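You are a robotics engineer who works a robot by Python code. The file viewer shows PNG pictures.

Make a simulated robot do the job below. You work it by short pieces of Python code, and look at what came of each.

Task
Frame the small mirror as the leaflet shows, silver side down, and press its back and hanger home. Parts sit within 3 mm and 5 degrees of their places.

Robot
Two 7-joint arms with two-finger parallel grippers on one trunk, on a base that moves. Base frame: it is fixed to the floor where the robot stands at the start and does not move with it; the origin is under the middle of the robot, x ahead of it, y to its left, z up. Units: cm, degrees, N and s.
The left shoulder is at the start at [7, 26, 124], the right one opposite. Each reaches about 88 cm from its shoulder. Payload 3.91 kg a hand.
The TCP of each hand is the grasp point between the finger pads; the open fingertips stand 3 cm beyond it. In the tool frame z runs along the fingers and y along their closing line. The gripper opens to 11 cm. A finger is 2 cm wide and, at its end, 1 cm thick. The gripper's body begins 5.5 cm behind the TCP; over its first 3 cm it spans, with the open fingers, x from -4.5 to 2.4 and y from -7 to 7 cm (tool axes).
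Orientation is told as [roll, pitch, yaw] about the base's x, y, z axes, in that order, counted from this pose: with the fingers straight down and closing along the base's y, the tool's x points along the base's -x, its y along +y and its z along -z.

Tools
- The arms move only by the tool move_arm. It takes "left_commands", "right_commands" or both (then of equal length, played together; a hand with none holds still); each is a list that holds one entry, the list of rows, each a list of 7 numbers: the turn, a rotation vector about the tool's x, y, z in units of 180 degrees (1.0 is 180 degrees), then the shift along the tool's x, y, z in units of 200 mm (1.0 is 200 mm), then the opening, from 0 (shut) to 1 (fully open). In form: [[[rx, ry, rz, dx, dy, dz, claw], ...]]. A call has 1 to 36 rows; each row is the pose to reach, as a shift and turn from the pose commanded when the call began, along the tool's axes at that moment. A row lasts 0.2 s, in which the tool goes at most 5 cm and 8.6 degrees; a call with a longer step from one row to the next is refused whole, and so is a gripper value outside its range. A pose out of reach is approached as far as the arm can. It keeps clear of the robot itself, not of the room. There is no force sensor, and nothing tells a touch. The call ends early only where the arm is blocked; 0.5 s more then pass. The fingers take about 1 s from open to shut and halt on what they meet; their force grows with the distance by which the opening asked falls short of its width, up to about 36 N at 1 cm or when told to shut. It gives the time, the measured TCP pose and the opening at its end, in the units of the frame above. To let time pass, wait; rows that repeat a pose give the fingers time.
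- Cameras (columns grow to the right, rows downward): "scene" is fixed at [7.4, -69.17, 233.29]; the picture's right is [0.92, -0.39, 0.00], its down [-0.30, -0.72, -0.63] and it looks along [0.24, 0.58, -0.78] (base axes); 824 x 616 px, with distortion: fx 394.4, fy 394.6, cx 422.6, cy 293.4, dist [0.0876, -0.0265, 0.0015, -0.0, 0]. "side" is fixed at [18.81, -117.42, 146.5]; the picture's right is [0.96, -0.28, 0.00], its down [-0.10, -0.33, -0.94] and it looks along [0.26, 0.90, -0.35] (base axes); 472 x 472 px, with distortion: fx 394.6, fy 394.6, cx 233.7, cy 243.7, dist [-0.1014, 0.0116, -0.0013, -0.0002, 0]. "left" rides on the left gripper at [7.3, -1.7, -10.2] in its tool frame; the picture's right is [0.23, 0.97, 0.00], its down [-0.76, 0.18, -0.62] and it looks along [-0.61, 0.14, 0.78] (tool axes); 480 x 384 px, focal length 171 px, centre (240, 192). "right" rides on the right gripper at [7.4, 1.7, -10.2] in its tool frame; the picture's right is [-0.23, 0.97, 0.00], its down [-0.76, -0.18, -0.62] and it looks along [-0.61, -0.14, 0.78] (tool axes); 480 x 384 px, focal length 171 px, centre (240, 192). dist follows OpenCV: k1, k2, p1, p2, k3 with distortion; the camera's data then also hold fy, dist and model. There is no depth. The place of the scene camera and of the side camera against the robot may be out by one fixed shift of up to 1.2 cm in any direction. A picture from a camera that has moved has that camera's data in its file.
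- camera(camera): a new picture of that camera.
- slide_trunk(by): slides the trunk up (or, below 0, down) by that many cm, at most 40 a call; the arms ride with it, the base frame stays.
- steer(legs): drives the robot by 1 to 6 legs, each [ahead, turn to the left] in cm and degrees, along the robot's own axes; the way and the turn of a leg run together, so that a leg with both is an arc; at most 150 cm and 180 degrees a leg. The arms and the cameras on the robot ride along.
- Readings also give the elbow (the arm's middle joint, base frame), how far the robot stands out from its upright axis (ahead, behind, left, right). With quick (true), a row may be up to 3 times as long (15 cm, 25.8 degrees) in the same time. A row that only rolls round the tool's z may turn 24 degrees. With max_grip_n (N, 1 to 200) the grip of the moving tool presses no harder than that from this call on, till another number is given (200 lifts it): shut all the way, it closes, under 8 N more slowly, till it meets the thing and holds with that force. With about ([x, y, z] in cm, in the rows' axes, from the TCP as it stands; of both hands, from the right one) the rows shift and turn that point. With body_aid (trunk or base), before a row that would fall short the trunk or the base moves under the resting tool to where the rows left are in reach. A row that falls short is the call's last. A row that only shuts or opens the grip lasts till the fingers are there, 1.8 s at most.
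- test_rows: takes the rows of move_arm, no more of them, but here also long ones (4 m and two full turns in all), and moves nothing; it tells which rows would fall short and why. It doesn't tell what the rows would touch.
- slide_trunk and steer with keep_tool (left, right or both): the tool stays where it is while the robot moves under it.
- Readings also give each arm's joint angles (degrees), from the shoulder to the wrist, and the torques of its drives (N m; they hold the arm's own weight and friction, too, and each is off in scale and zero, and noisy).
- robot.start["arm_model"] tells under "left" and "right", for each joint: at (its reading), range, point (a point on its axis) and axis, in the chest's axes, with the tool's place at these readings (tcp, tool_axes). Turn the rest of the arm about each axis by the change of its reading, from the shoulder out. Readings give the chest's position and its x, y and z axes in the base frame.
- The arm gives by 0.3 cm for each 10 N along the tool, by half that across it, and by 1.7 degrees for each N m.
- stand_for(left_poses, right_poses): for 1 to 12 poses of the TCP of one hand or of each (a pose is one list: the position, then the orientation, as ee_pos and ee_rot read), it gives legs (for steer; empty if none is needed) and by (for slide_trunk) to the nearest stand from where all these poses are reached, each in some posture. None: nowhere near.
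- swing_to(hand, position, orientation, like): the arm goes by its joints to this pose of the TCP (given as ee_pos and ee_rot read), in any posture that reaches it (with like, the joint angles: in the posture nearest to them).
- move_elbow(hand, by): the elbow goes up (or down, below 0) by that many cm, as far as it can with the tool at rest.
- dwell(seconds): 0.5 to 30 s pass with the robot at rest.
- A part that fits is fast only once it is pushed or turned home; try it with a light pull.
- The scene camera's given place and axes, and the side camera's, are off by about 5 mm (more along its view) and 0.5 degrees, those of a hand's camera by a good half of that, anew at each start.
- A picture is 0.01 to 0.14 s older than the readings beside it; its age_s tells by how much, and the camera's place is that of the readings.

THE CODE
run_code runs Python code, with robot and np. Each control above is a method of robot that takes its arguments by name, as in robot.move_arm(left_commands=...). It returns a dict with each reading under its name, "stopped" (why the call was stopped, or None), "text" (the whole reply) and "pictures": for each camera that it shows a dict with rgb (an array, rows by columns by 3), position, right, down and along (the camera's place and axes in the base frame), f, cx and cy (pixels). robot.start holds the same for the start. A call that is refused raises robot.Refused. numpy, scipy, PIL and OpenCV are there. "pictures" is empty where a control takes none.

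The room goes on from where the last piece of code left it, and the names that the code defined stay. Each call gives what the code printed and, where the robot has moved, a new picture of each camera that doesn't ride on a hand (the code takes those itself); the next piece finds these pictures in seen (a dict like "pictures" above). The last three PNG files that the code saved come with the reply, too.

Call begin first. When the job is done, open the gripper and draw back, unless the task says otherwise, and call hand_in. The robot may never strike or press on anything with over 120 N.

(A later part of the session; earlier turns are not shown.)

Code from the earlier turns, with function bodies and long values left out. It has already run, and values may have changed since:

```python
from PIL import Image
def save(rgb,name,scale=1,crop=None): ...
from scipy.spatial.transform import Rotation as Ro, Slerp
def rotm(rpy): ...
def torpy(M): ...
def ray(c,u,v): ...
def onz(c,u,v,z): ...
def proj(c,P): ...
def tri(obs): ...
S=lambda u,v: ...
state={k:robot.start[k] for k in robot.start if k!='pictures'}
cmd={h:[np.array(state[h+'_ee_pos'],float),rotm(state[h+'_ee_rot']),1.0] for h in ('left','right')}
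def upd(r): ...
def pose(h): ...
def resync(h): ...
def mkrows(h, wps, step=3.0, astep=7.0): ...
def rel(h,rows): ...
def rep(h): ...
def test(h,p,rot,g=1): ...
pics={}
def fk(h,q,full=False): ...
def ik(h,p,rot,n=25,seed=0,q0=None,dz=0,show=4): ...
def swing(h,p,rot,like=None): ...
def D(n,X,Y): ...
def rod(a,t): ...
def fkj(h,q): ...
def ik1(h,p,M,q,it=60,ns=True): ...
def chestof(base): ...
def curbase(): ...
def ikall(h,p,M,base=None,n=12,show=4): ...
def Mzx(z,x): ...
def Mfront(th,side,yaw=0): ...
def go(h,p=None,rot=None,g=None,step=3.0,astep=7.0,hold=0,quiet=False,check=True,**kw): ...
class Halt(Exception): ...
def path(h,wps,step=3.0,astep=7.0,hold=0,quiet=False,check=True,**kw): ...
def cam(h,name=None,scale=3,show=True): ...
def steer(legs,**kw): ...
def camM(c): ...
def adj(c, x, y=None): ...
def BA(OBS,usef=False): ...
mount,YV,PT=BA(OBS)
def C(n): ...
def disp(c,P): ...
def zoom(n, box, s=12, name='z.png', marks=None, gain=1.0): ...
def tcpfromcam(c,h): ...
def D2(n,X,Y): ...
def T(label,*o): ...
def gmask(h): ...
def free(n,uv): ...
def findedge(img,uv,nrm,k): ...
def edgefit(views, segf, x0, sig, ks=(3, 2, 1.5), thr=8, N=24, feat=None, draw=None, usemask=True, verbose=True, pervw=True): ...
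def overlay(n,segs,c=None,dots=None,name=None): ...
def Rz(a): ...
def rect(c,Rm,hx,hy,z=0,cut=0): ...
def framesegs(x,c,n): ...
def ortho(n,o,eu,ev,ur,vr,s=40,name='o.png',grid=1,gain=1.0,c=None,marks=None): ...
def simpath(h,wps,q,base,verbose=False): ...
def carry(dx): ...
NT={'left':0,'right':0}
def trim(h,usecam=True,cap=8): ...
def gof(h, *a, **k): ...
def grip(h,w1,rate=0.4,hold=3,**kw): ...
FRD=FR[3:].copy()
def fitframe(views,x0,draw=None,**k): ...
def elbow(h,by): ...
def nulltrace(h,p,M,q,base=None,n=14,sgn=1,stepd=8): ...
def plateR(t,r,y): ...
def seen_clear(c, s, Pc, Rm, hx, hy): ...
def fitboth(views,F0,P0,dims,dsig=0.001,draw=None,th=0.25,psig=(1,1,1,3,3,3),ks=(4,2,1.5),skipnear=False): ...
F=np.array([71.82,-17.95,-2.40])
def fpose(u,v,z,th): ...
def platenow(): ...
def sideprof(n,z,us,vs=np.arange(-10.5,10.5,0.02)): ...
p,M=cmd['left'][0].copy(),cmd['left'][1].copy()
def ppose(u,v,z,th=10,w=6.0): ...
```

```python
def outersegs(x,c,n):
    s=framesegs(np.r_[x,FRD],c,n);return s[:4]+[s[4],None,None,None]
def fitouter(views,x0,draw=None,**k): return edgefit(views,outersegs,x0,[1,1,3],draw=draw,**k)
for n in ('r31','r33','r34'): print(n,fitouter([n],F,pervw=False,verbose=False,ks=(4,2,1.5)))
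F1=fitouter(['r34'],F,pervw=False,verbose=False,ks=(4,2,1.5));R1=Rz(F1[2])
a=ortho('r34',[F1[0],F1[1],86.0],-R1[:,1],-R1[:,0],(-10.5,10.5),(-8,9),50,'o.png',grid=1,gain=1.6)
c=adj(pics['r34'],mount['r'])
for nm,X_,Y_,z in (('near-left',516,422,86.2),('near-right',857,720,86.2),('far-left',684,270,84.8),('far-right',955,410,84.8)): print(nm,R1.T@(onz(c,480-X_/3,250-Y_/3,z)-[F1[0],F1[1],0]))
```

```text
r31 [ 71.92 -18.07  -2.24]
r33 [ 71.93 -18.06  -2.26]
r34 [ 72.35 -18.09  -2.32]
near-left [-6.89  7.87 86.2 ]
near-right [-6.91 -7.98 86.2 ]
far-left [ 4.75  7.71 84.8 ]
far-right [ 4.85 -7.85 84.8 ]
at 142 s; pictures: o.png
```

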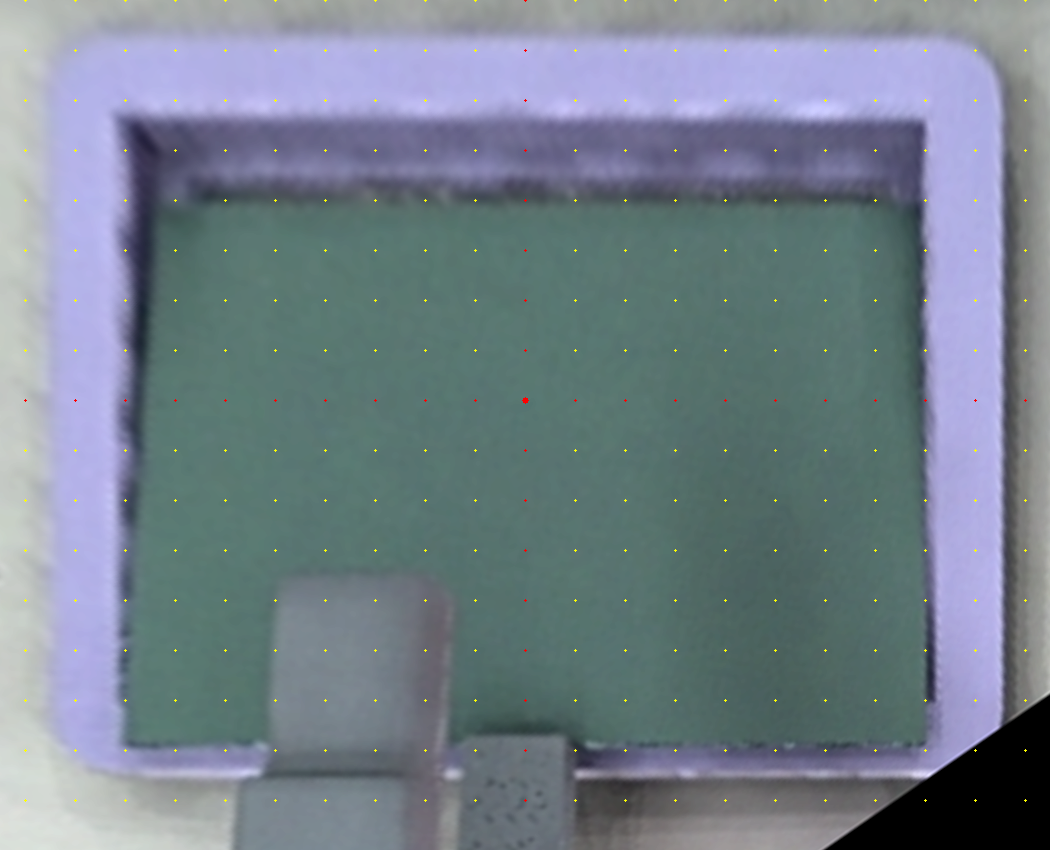

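```python
Fr=fitouter(['r33'],F,pervw=False,verbose=False,ks=(4,2,1.5))
F=F+(F1-Fr);Fr=F1.copy();print(F)
def checkframe(n):
    global F,Fr
    x=fitouter([n],Fr,pervw=False,verbose=False,ks=(4,2,1.5));print('frame moved',x-Fr);F=F+(x-Fr);Fr=x;return x
go('left',*ppose(-7.0,0,86.07),step=0.1)
go('left',*ppose(-6.4,0,86.07),step=0.1)
cam('left','l28',show=False);cam('right','r35');checkframe('r35')
zoom('l28',(720,180,960,420),10,'z.png',None,1.8)
R1=Rz(Fr[2]);ortho('r35',[Fr[0],Fr[1],86.0],-R1[:,1],-R1[:,0],(-10.5,10.5),(-8,9),50,'o.png',grid=1,gain=1.6);
```

```text
[ 72.24 -17.98  -2.46]
left pos [ 62.94 -17.69  90.56] rot [ 79.8   0.  -92.2] w 6.03 | cmd [ 62.99 -17.58  90.53] [ 80.     0.   -92.46] t 142.9
    q [76.7, -5.1, -123.7, 86.7, -45.6, -91.3, 78.8]
left pos [ 63.4  -17.58  90.48] rot [ 79.8   0.  -92.2] w 6.04 | cmd [ 63.59 -17.61  90.53] [ 80.     0.   -92.46] t 144.3
    q [77.3, -5.7, -124.7, 85.7, -45.1, -90.1, 79.2]
frame moved [-0.01 -0.    0.02]
at 144 s; pictures: scene, side, r35.png, z.png, o.png
```

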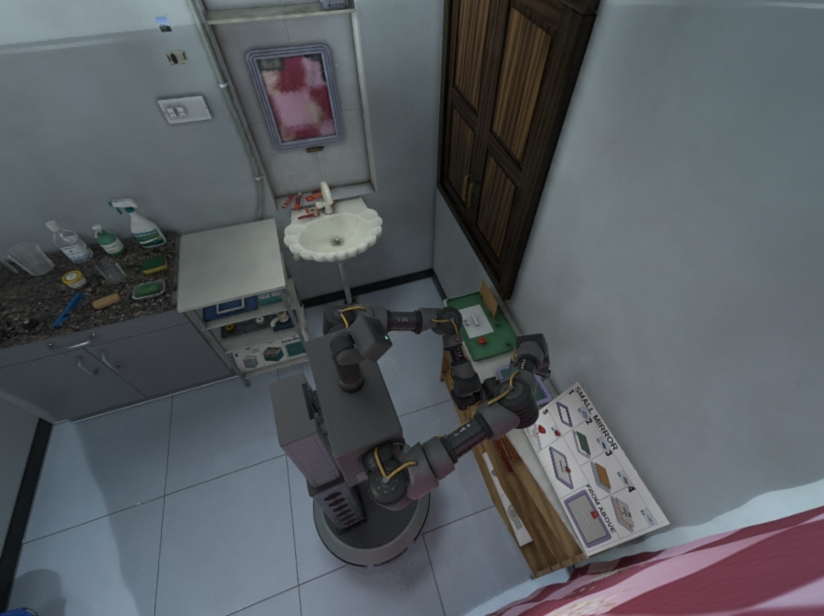

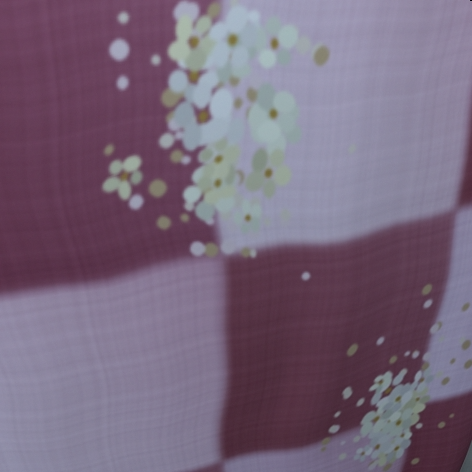

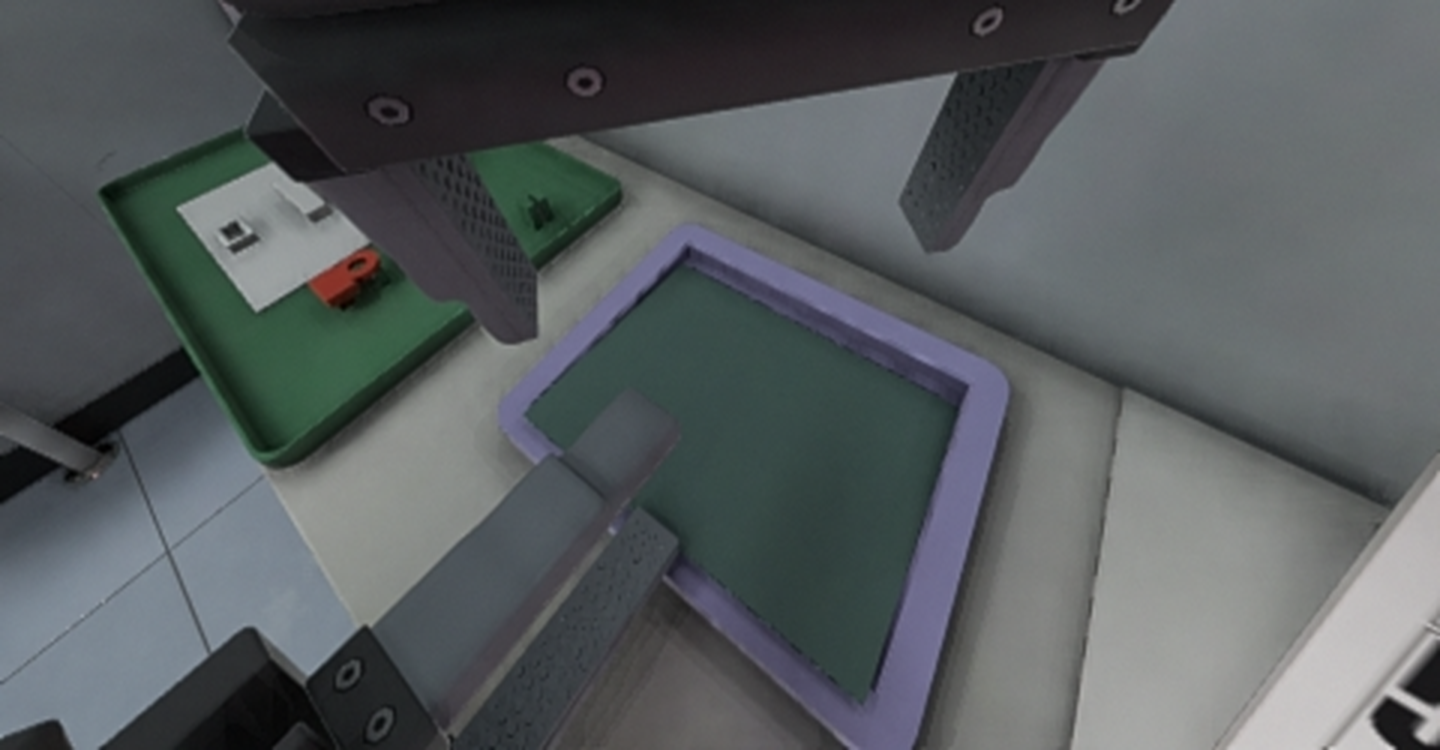

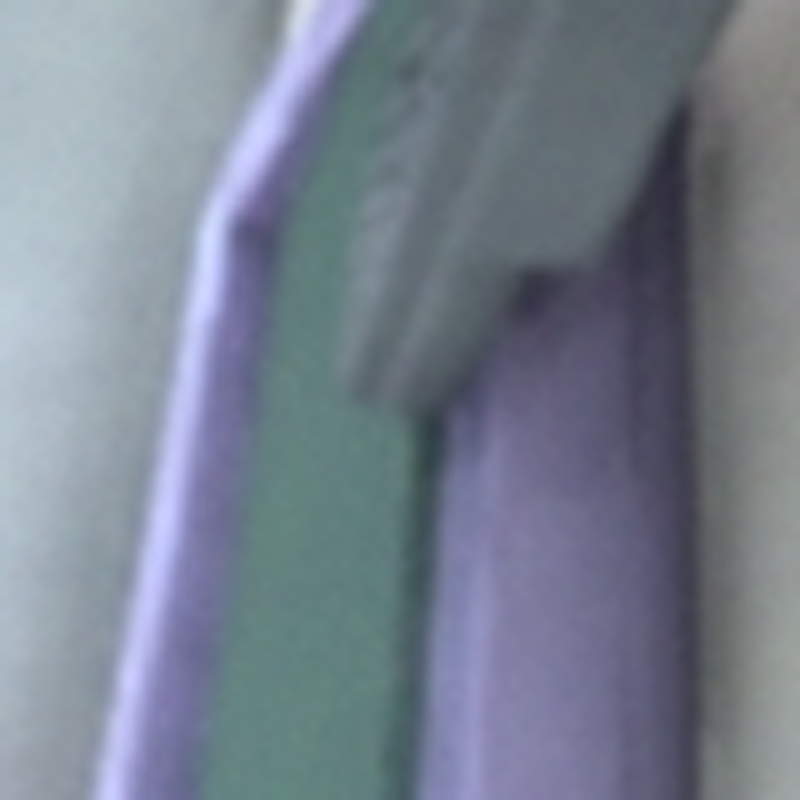

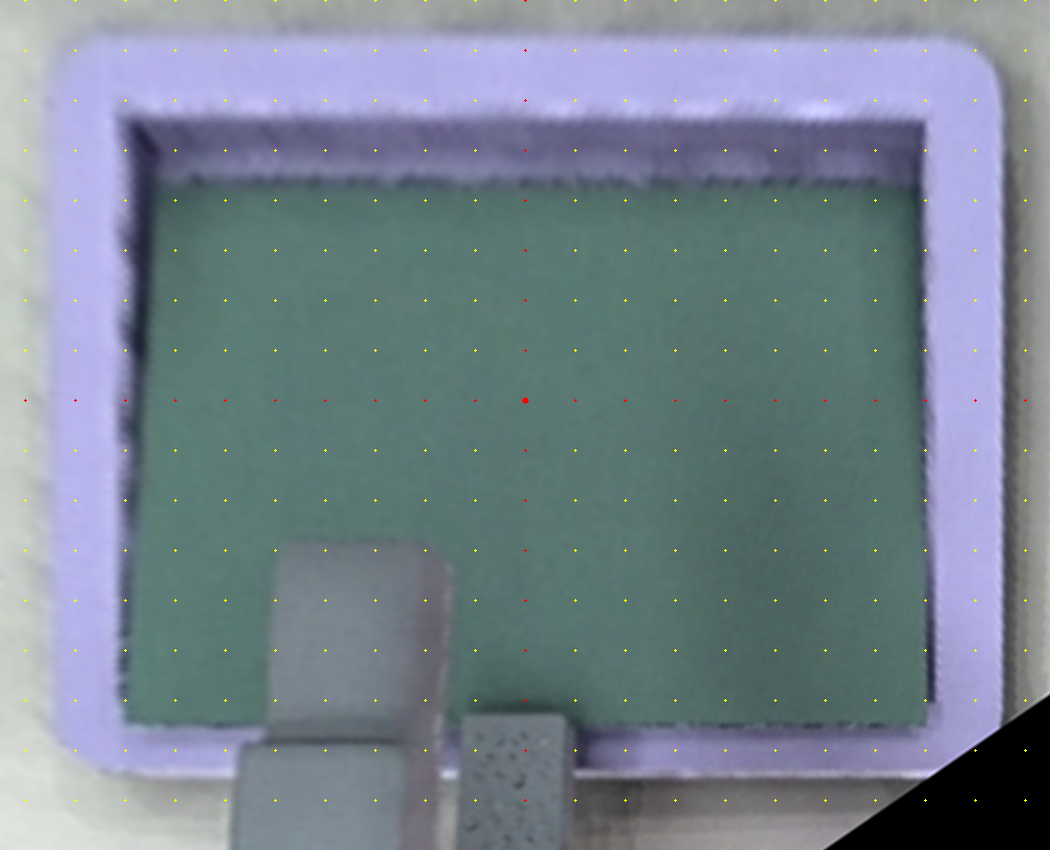

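```python
go('left',*ppose(-6.0,0,86.05),step=0.1)
cam('right','r36',show=False);checkframe('r36')
R1=Rz(Fr[2]);a=ortho('r36',[Fr[0],Fr[1],86.0],-R1[:,1],-R1[:,0],(-10.5,10.5),(-8,9),35,None,grid=1,gain=1.6)
go('left',*ppose(-5.65,0,86.02),step=0.08)
cam('left','l29');cam('right','r37');checkframe('r37')
R1=Rz(Fr[2]);b=ortho('r37',[Fr[0],Fr[1],86.0],-R1[:,1],-R1[:,0],(-10.5,10.5),(-8,9),35,None,grid=1,gain=1.6)
Image.fromarray(np.hstack([a,b])).save('o.png')
```

```text
left pos [ 63.89 -17.65  90.5 ] rot [ 79.8   0.  -92.2] w 6.04 | cmd [ 63.98 -17.63  90.51] [ 80.     0.   -92.44] t 145.4
    q [77.8, -6.2, -125.6, 84.8, -44.5, -88.9, 79.6]
frame moved [ 0.04 -0.01  0.07]
left pos [ 64.38 -17.75  90.46] rot [ 79.8   0.  -92.2] w 6.04 | cmd [ 64.37 -17.67  90.48] [ 80.     0.   -92.37] t 146.6
    q [78.3, -6.6, -126.3, 84.1, -44.0, -88.0, 79.8]
frame moved [ 0.05 -0.    0.03]
at 147 s; pictures: scene, side, l29.png, r37.png, o.png
```

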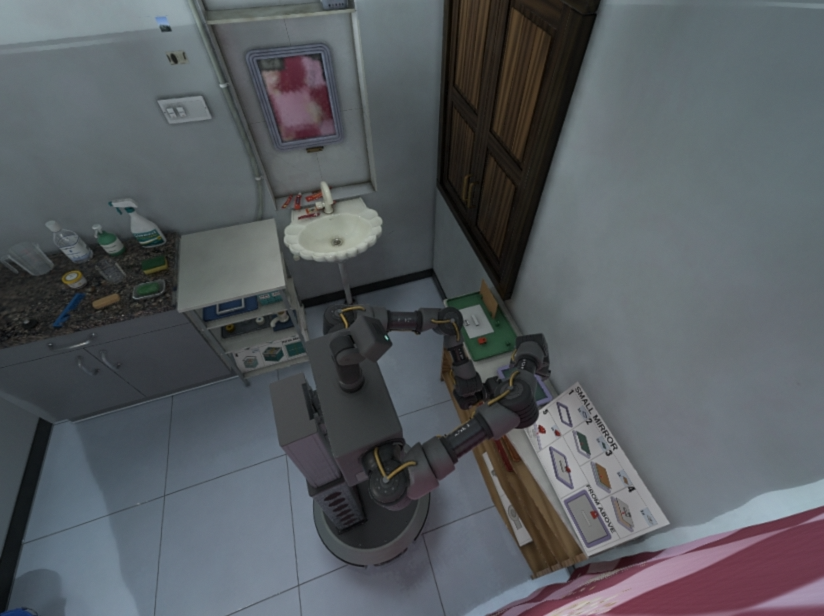

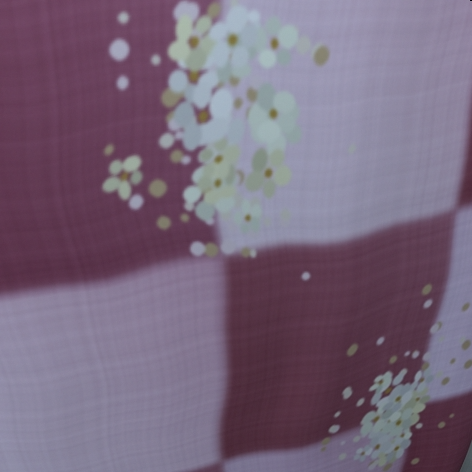

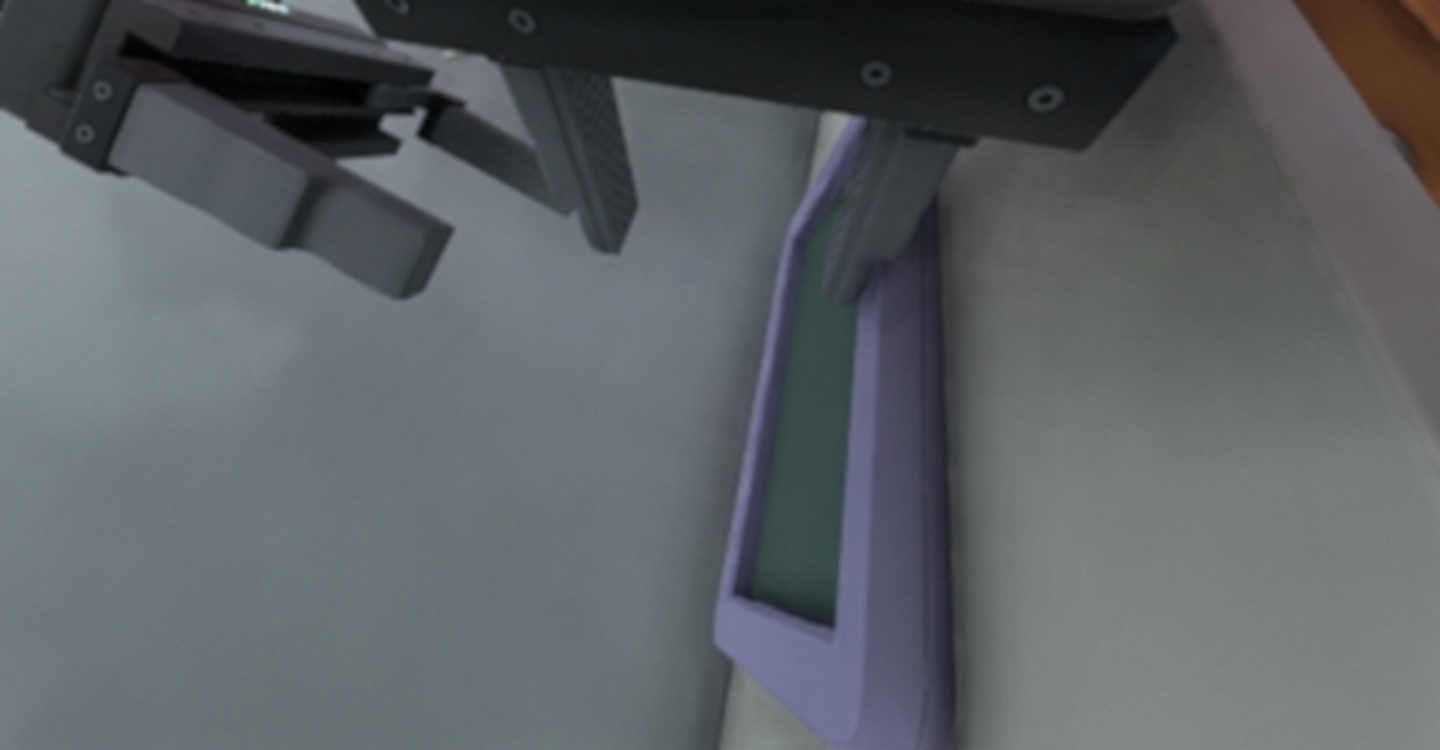

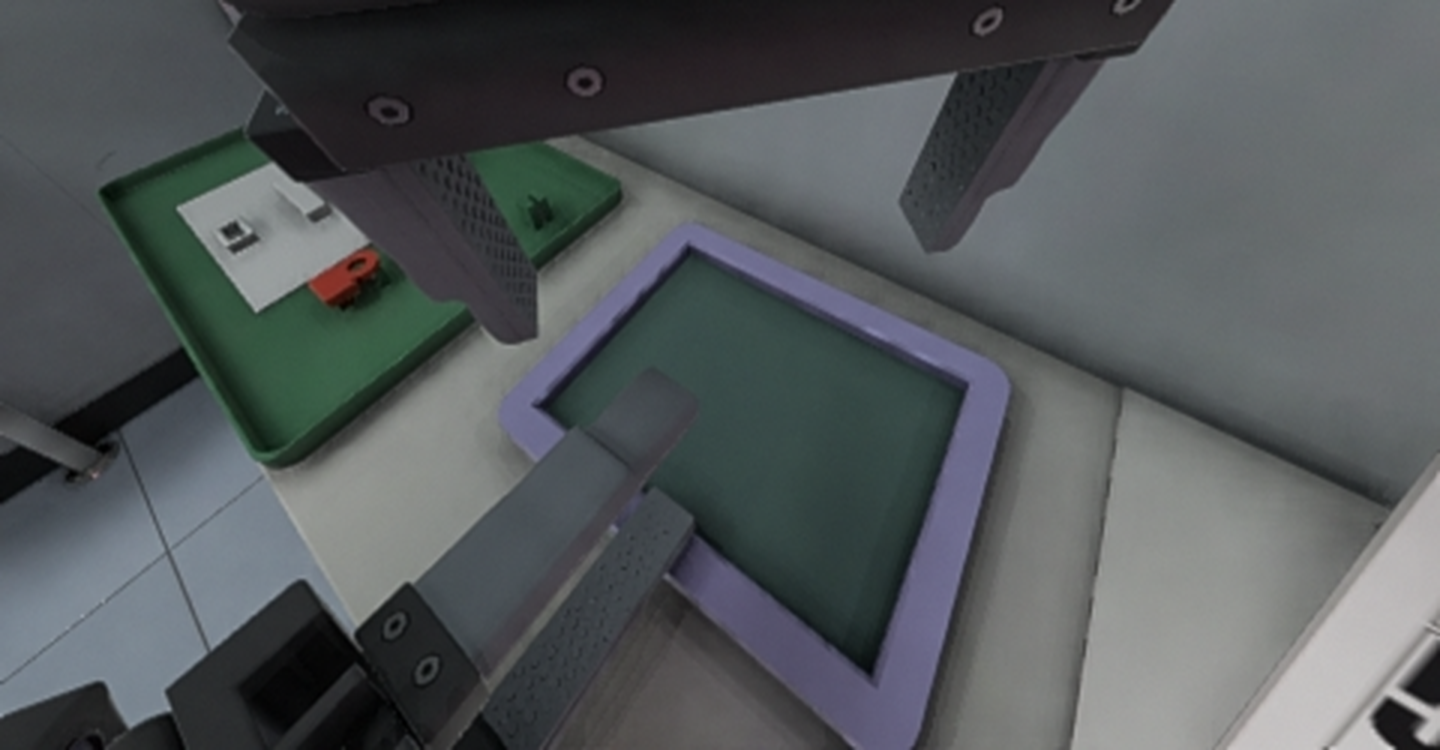

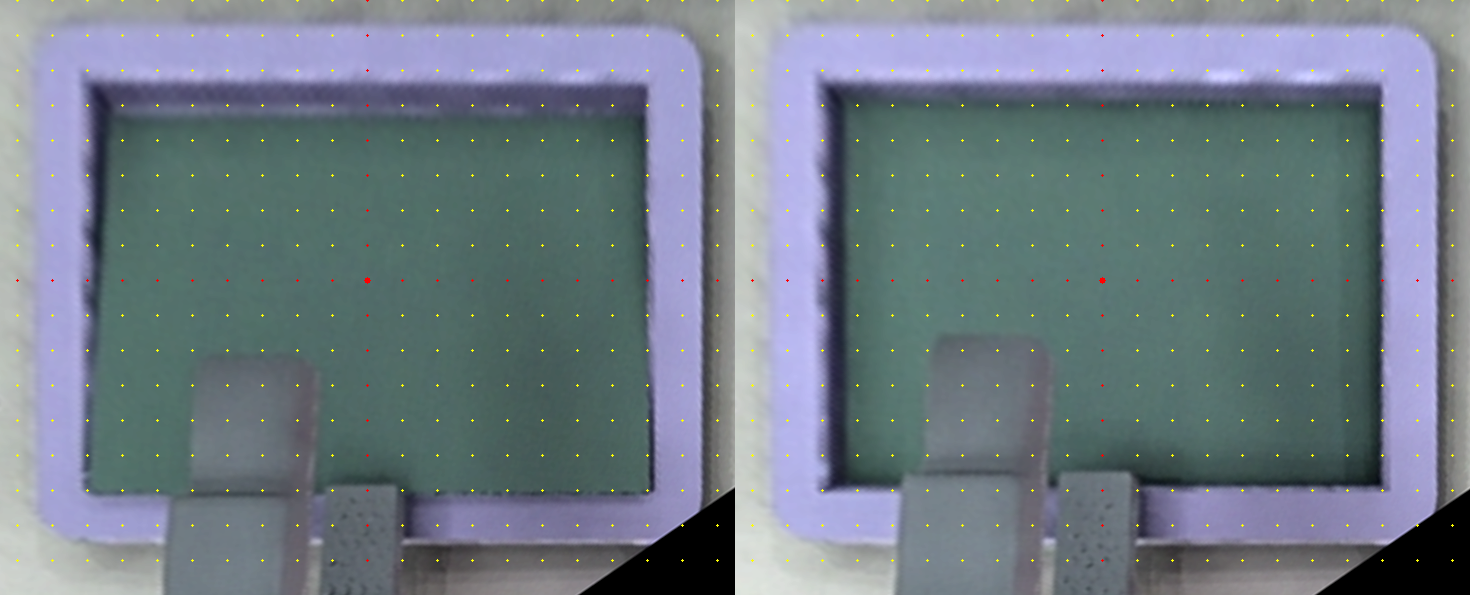

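```python
go('left',*ppose(-6.0,0,87.0),step=0.5)
gof('left',*ppose(-9.0,1,91.0,th=16),step=1.5)
cam('right','r38')
cR=Rz(-3.25);LEAN=20
def boardM(yaw=-3.25,lean=LEAN):
    a=np.radians(lean);return Rz(yaw)@Mzx([0,np.sin(a),-np.cos(a)],[0,1,0])
G=np.array([77.26,17.0,94.35]);MB=boardM();PB=G-3*MB[:,2];print(PB,torpy(MB))
def Mlay(th,yaw,lean=LEAN):
    a=np.radians(lean);return Rz(yaw)@Ro.from_euler('y',th,degrees=True).as_matrix()@Mzx([np.cos(a),-np.sin(a),0],[0,-1,0])
W=[([70,8,106],rotm([0,0,-93])),(PB,MB),(PB+[-3,0,4],MB),([68,2,106],rotm([0,0,-93])),([66,0,106],rotm([0,0,-183])),([64,-4,106],rotm([0,0,-273])),([63,-8,100],Mlay(50,-2.4)),([63,-11,92],Mlay(25,-2.4)),([61.5,-11.3,86.6],Mlay(8,-2.4))]
for bx in (4,8,12,15):
    for z in (118,124,130):
        print(bx,z,simpath('left',W,[110,20,-120,80,-65,20,60],[bx,-16,0,z]))
```

```text
left pos [ 64.23 -17.59  91.33] rot [ 79.7   0.  -92.2] w 6.04 | cmd [ 64.06 -17.66  91.46] [ 80.     0.   -92.34] t 147.5
    q [78.4, -5.3, -123.9, 86.1, -45.2, -89.1, 78.6]
left pos [ 61.46 -16.48  95.75] rot [ 73.9   0.1 -92.2] w 6.04 | cmd [ 61.56 -16.53  95.69] [ 73.98   0.06 -92.3 ] t 148.6
    q [71.6, 5.2, -101.1, 99.3, -53.5, -94.5, 63.5]
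[77.2  15.98 97.17] [  0.    20.   -93.25]
4 118 ([-19, -14, 2, 15, 17, 27, 16, -14], array([  79.,    5., -147.,  100.,   84.,  -64., -172.]))
4 124 ([-19, -12, 8, 18, 20, 28, 9, -14], array([  71.,    5., -147.,   89.,   84.,  -60., -172.]))
4 130 ([-21, -13, 9, 20, 21, 29, 5, -11], array([  63.,    4., -147.,   75.,   79.,  -57., -172.]))
8 118 ([5, 5, 9, 18, 20, 22, 7, -19], array([  68.,    6., -147.,  107.,   84.,  -64., -172.]))
8 124 ([7, 7, 11, 20, 22, 24, -2, -15], array([  66.,    4., -147.,   94.,   84.,  -61., -172.]))
8 130 ([6, 9, 12, 21, 22, 28, -4, -14], array([  60.,    3., -147.,   80.,   84.,  -58., -172.]))
12 118 ([8, 8, 11, 21, 22, 13, 10, 5], array([  81.,    2., -135.,  117.,  -64., -110.,  -76.]))
12 124 ([10, 10, 13, 22, 23, 16, -15, -22], array([  55.,    7., -143.,  102.,   84.,  -58., -172.]))
12 130 ([11, 11, 14, 22, 23, 21, -14, -15], array([  55.,    3., -147.,   85.,   84.,  -58., -172.]))
15 118 ([9, 9, 12, 22, 23, 8, 7, 1], array([  78.,    5., -132.,  121.,  -60., -114.,  -85.]))
15 124 ([11, 11, 13, 22, 24, 10, 12, 0], array([  73.,   -0., -139.,  110.,  -64., -115.,  -73.]))
15 130 ([12, 12, 14, 23, 24, 15, -15, -19], array([  49.,    3., -147.,   90.,   84.,  -58., -172.]))
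at 149 s; pictures: scene, side, r38.png
```

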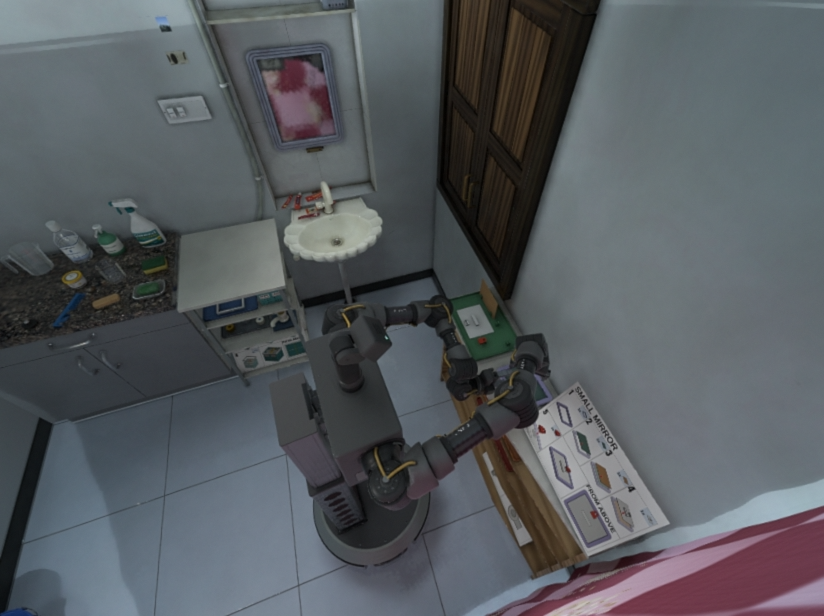

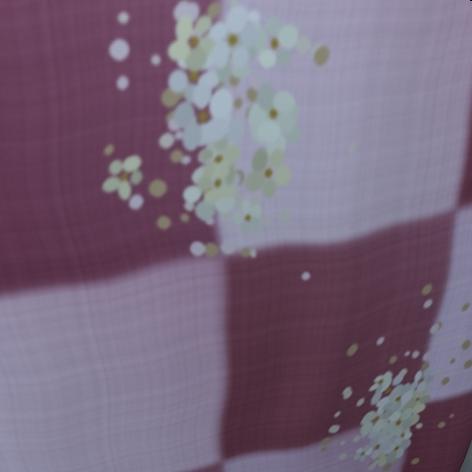

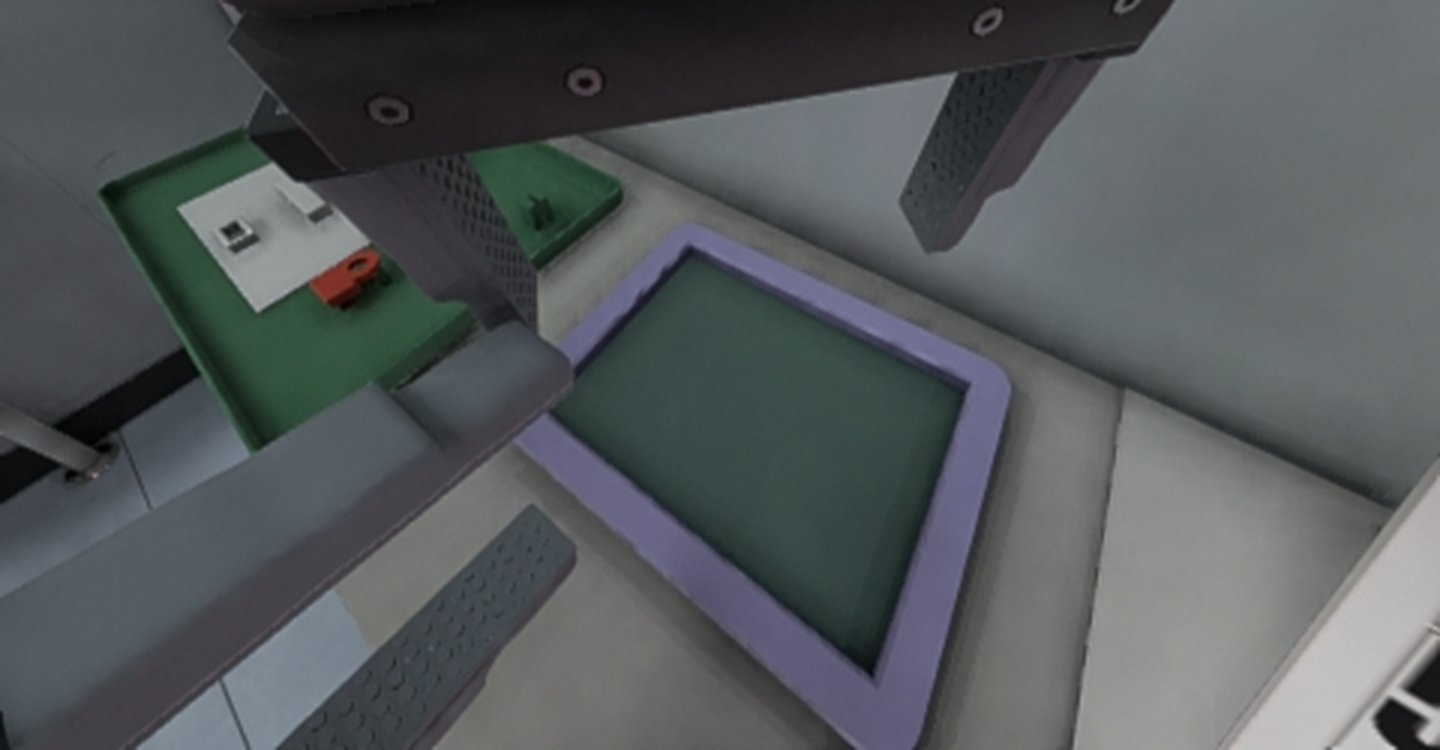

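```python
def fingerpts(h,side):
    p,M=pose(h);w=state[h+'_grip_width'];return np.array([p+M@[x,side*(w/2+y),z] for x in np.linspace(-1,1,5) for y in np.linspace(0,1,3) for z in np.linspace(-3,3,13)])
from scipy.spatial.distance import cdist
print([[round(cdist(fingerpts('left',a),fingerpts('right',b)).min(),2) for b in (1,-1)] for a in (1,-1)]);rep('right')
gof('left',cmd['left'][0]+[-2.0,-0.5,-0.5],step=0.7)
gof('right',[68,-22,106],[0,-12,50]);cam('right','r39')
```

```text
[[np.float64(0.2), np.float64(9.9)], [np.float64(5.15), np.float64(12.64)]]
right pos [ 70.11 -19.01  99.93] rot [  0.  -12.   44.9] w 10.99 | cmd [ 70.02 -19.02  99.98] [ -0.   -12.01  45.05] t 148.6
left pos [ 59.49 -17.1   95.11] rot [ 74.1   0.2 -92.2] w 6.04 | cmd [ 59.56 -17.05  95.17] [ 74.01   0.11 -92.26] t 149.8
    q [67.9, 4.9, -98.5, 100.9, -55.4, -98.7, 62.5]
right pos [ 68.07 -22.04 105.94] rot [  0.  -12.2  49.8] w 10.99 | cmd [ 68.02 -21.99 106.  ] [  0.01 -12.04  49.95] t 151.0
    q [109.6, 4.5, -117.8, 68.5, -59.6, 24.1, 109.4]
at 151 s; pictures: scene, side, r39.png
```

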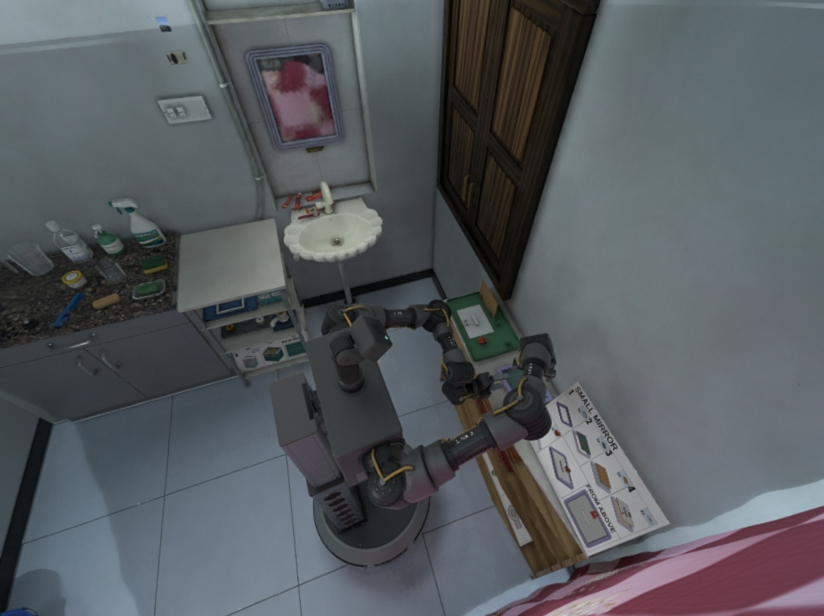

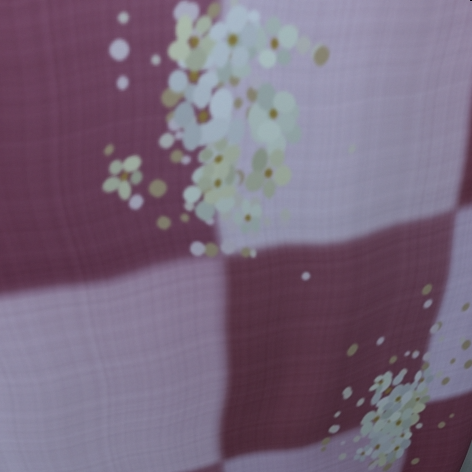

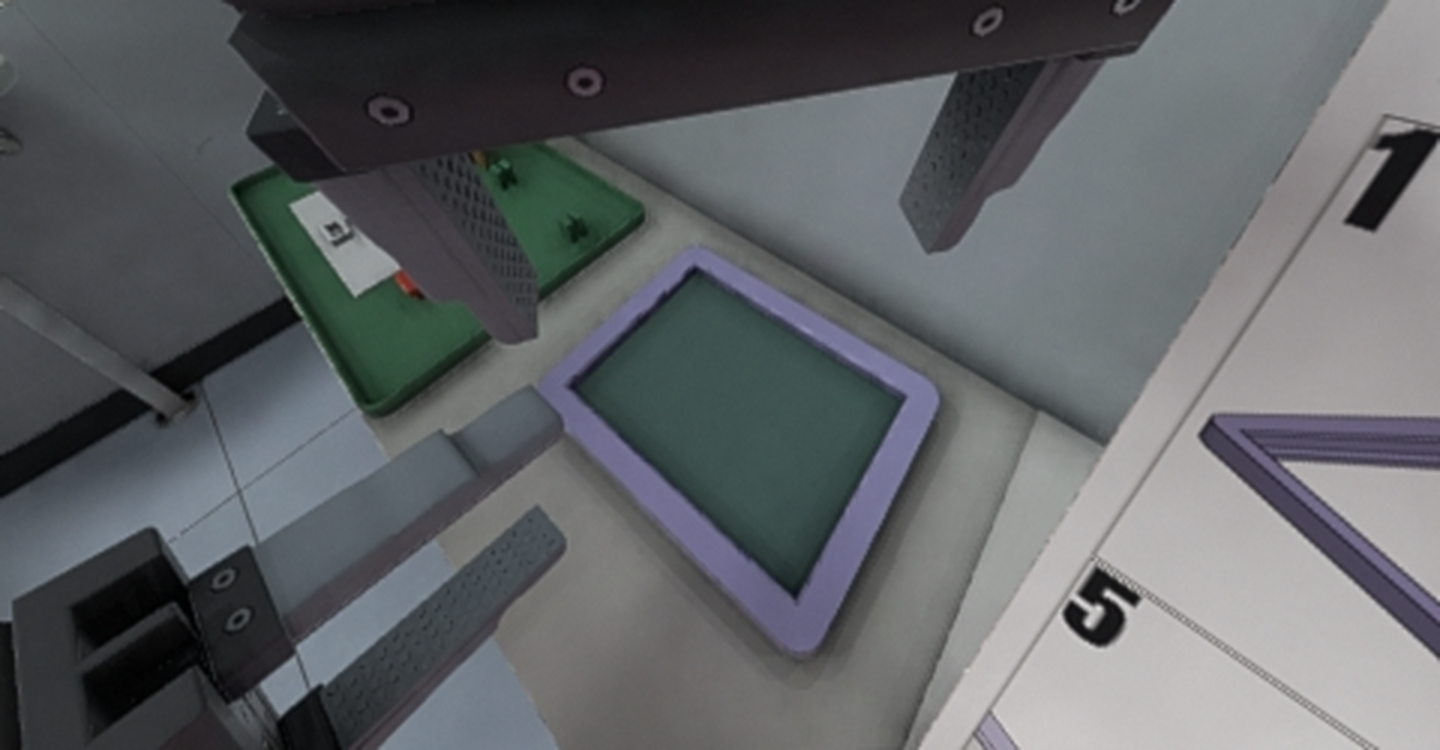

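```python
def handcloud(h,p,M,w):
    bx=lambda xs,ys,zs,d=1.0:[[x,y,z] for x in np.linspace(*xs,int((xs[1]-xs[0])/d)+2) for y in np.linspace(*ys,int((ys[1]-ys[0])/d)+2) for z in np.linspace(*zs,int((zs[1]-zs[0])/d)+2)]
    cy=-1.8 if h=='left' else 1.8
    pts=bx((-1,1),(w/2,w/2+1.4),(-5.3,3))+bx((-1,1),(-w/2-1.4,-w/2),(-5.3,3))+bx((-2.4,2.4),(-5.6,5.6),(-10.2,-5.3),2)+bx((-4.6,-2.4),(-2,2),(-10,-5.7),2)+bx((5.5,10),(cy-2.3,cy+2.3),(-13.5,-9),2)+bx((-3.3,3.3),(-3.3,3.3),(-22,-10),2.5)
    return p+np.array(pts)@M.T
_path=path
def path(h,wps,step=3.0,astep=7.0,hold=0,quiet=False,check=True,**kw):
    o='left' if h=='right' else 'right';oc=handcloud(o,cmd[o][0],cmd[o][1],cmd[o][2]*11)
    d=min(cdist(handcloud(h,p,M,g*11),oc).min() for p,M,g in mkrows(h,wps,2.5,8))
    if d<2.5: raise Halt('hands would come within %.1f cm'%d)
    return _path(h,wps,step,astep,hold,quiet,check,**kw)
for bx in (-4,0,4,8):
    for z in (118,126):
        print(bx,z);ikall('left',[61.5,-11.3,86.6],Mlay(8,-2.4),[bx,-16,0,z],n=14,show=3)
```

```text
-4 118
    40 [ 32.  17. -59.  92.  22. -29. 124.] elbow [24. 19. 87.]
    29 [ 20.   6. -33.  93.   6. -26. 106.] elbow [18. 12. 83.]
-4 126
    36 [ 27.  13. -57.  78.  23. -15. 123.] elbow [21. 16. 93.]
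0 118
    42 [ 27.  19. -60. 100.  26. -31. 118.] elbow [25. 20. 86.]
    32 [ 16.   9. -38. 100.  12. -28. 106.] elbow [20. 14. 82.]
0 126
    38 [ 36.  20. -84.  85.  41. -24. 134.] elbow [29. 20. 97.]
    38 [ 22.  15. -57.  86.  26. -17. 118.] elbow [22. 17. 92.]
    25 [ 10.   2. -29.  87.   5. -13.  99.] elbow [16. 10. 89.]
4 118
    38 [ 22.  19. -59. 106.  31. -32. 111.] elbow [26. 20. 85.]
    32 [ 11.   9. -39. 107.  15. -30. 101.] elbow [20. 14. 81.]
4 126
    39 [ 17.  16. -57.  93.  28. -18. 113.] elbow [23. 18. 91.]
    29 [  6.   6. -35.  94.  11. -15. 100.] elbow [18. 12. 89.]
8 118
    31 [ 15.  18. -58. 113.  34. -33. 104.] elbow [26. 19. 83.]
    6 [  86.   -3. -141.  110.  -70. -103.  -61.] elbow [ 52.   6. 113.]
8 126
    40 [ 11.  17. -56.  99.  30. -19. 108.] elbow [24. 18. 90.]
at 151 s; pictures: none, as the robot has not moved
```

```python
W1=[([70,8,106],rotm([0,0,-93])),(PB,MB),(PB+[-3,0,4],MB),([70,6,109],rotm([0,0,-93])),([70,6,109],rotm([0,0,-10]))]
for bx in (12,15):
    for z in (124,130): print(bx,z,simpath('left',W1,[110,20,-120,80,-65,20,60],[bx,-16,0,z]))
W2=[([62,6,109],rotm([0,0,-10])),([62,4,104],rotm([-55,0,-10])),([62,-4,100],rotm([-60,0,35])),([62,-10,94],Mlay(25,-2.4)),([61.5,-11.3,86.6],Mlay(8,-2.4))]
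for bx in (0,4,8):
    for z in (124,):
        print(bx,z);simpath('left',W2,[110,20,-110,80,-75,22,140],[bx,-16,0,z],True)
```

```text
12 124 ([10, 10, 13, 18], array([ 121.,   20., -126.,   89.,  -66.,   30.,  145.]))
12 130 ([11, 11, 14, 19], array([ 114.,   21., -124.,   89.,  -65.,   22.,  146.]))
15 124 ([11, 11, 14, 18], array([ 123.,   23., -124.,   97.,  -66.,   27.,  151.]))
15 130 ([12, 12, 15, 19], array([ 115.,   24., -123.,   98.,  -65.,   19.,  151.]))
0 124
    22 [  94.   36. -106.   68.  -45.   56.  132.] [ 39.  30. 125.]
    11 [ 57.  40. -57. 101. -42. -13. 161.] [ 34.  32. 108.]
    13 [ 26.  15. -40. 105.  -5. -52. 132.] [25. 18. 92.]
    37 [ 20.  14. -53.  90.  22. -20. 115.] [22. 17. 90.]
4 124
    23 [  93.   43. -102.   81.  -44.   49.  136.] [ 41.  33. 125.]
    7 [ 55.  44. -60. 111. -40. -17. 165.] [ 36.  34. 109.]
    9 [ 22.  17. -43. 113.   2. -55. 127.] [27. 19. 91.]
    38 [ 16.  16. -54.  97.  26. -21. 111.] [23. 18. 89.]
8 124
    23 [  92.   48. -100.   92.  -42.   44.  140.] [ 42.  36. 124.]
    3 [ 57.  48. -66. 119. -35. -21. 169.] [ 39.  36. 110.]
    5 [ 20.  20. -50. 119.  14. -58. 121.] [29. 20. 90.]
    32 [ 13.  18. -58. 103.  32. -22. 107.] [25. 19. 88.]
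at 151 s; pictures: none, as the robot has not moved
```

```python
gof('right',[55,-33,111],[0,-10,55]);print(state['right_elbow'])
gof('left',[65,-14,97],Mfront(28,1,-2.5),g=3.0/11)
elbow('left',10)
gof('left',[62,-6,104],Mfront(58,1,-2.5))
gof('left',[58,6,107],[0,0,-93])
def carry(dx):
    r=upd(robot.steer(legs=[[dx,0]]));print(r['stopped'],state['robot x, y, heading'])
    for h in cmd: NT[h]=0;trim(h);rep(h)
carry(11)
gof('left',[71,12,106],MB)
cam('left','l30');
```

```text
right pos [ 54.91 -33.1  111.15] rot [  0.  -10.2  54.7] w 10.99 | cmd [ 54.99 -33.03 111.04] [  0.01 -10.04  54.93] t 152.7
    q [120.5, 28.5, -111.5, 109.6, -65.5, 18.5, 117.7]
[40.53, -57.43, 140.7]
left pos [ 64.83 -13.9   97.12] rot [ 61.9  -0.1 -92.5] w 3.2 | cmd [ 64.99 -13.96  97.03] [ 61.99  -0.01 -92.52] t 153.8
    q [68.6, 10.8, -83.8, 97.9, -61.8, -80.8, 54.4]
None [47.78, 8.89, 120.71] [85.6, 3.0, -107.0, 96.2, -73.7, -68.5, 90.5]
left pos [ 65.08 -14.08  97.1 ] rot [ 62.2  -0.2 -92.7] w 3.02 | cmd [ 64.99 -13.96  97.03] [ 61.99  -0.01 -92.52] t 155.3
left pos [ 61.99  -6.06 103.93] rot [ 32.2  -0.5 -92.6] w 3.02 | cmd [ 62.01  -6.02 103.98] [ 32.03  -0.09 -92.53] t 156.7
    q [105.6, 14.9, -108.0, 106.0, -70.9, -21.3, 87.5]
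left pos [ 57.95   5.99 106.97] rot [  0.2   0.1 -93. ] w 3.02 | cmd [ 57.99   6.   107.01] [  0.04   0.02 -93.  ] t 158.3
    q [115.3, 25.8, -116.0, 97.5, -72.7, 20.4, 66.6]
None [14.17, -16.13, -0.0]
left pos [ 68.7    6.08 107.03] rot [  0.3   0.  -93. ] w 3.02 | cmd [ 68.75   6.07 107.02] [  0.27  -0.03 -93.01] t 160.2
right pos [ 65.59 -33.02 111.15] rot [  0.  -10.2  55. ] w 10.99 | cmd [ 65.59 -32.97 111.1 ] [ -0.03 -10.19  54.95] t 160.2
left pos [ 71.12  12.01 105.87] rot [ -0.3  20.1 -93.5] w 3.02 | cmd [ 71.08  11.98 105.95] [ -0.16  20.08 -93.4 ] t 161.2
    q [118.8, 15.1, -132.9, 91.0, -75.0, 19.2, 62.3]
at 161 s; pictures: scene, side, l30.png
```

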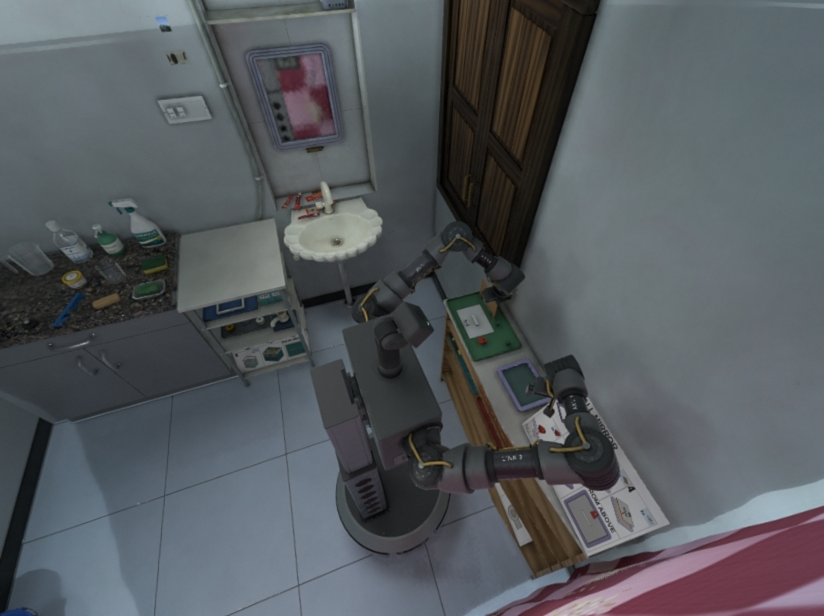

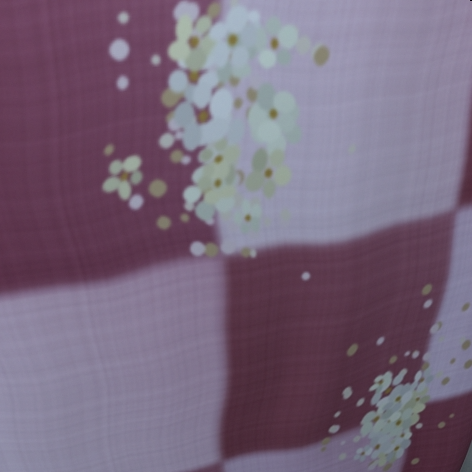

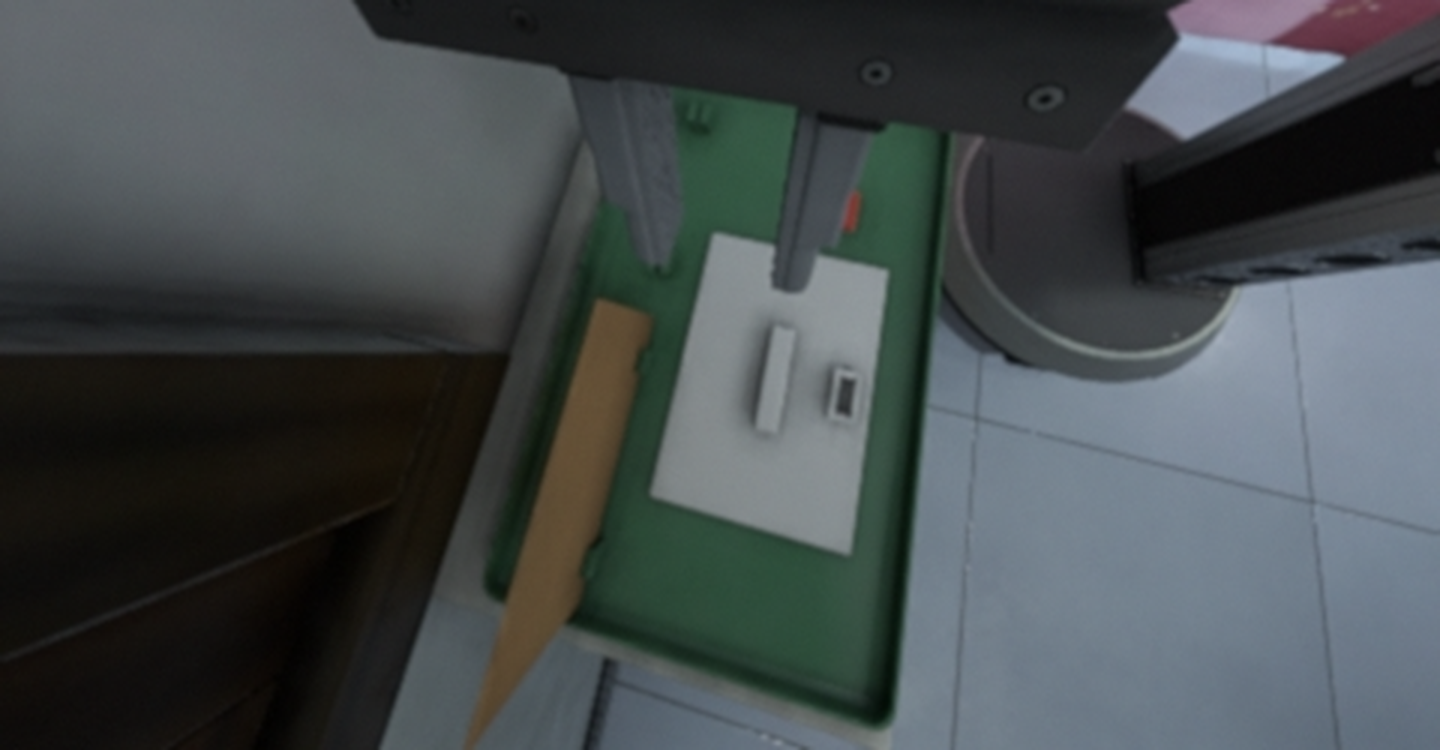

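```python
gof('left',PB-5.5*MB[:,2]+[-2,0,0],MB,step=1.5)
gof('left',PB-3.3*MB[:,2],MB,step=0.8)
cam('left','l31',show=False)
cbl=PT['c_tl']+PT['c_br']-PT['c_tr']
overlay('l31',[(PT['c_tl'],PT['c_tr']),(PT['c_tr'],PT['c_br']),(PT['c_br'],cbl),(np.array([82.3,17.9,92]),np.array([82.3,17.9,106]))],name='l31')
gof('right',[66,-14,106],[0,-55,80]);cam('right','r40');print(state['right_elbow'])
```

```text
left pos [ 75.12  14.15 102.35] rot [  0.2  20.  -93.3] w 3.02 | cmd [ 75.11  14.11 102.34] [  0.04  20.   -93.28] t 162.6
    q [112.9, 13.8, -136.4, 79.1, -72.0, 18.4, 54.7]
left pos [ 77.29  14.82 100.19] rot [  0.   19.9 -93.3] w 3.02 | cmd [ 77.17  14.83 100.26] [  0.02  19.99 -93.27] t 163.9
    q [109.3, 12.1, -138.3, 71.6, -70.4, 19.2, 50.8]
right pos [ 66.33 -14.06 105.96] rot [  0.  -54.9  80.1] w 10.99 | cmd [ 66.17 -14.04 105.96] [ -0.04 -54.94  80.05] t 166.0
    q [92.7, 28.8, -101.9, 109.1, -24.3, -0.8, 88.9]
[55.85, -57.59, 125.4]
at 166 s; pictures: scene, side, l31.png, r40.png
```

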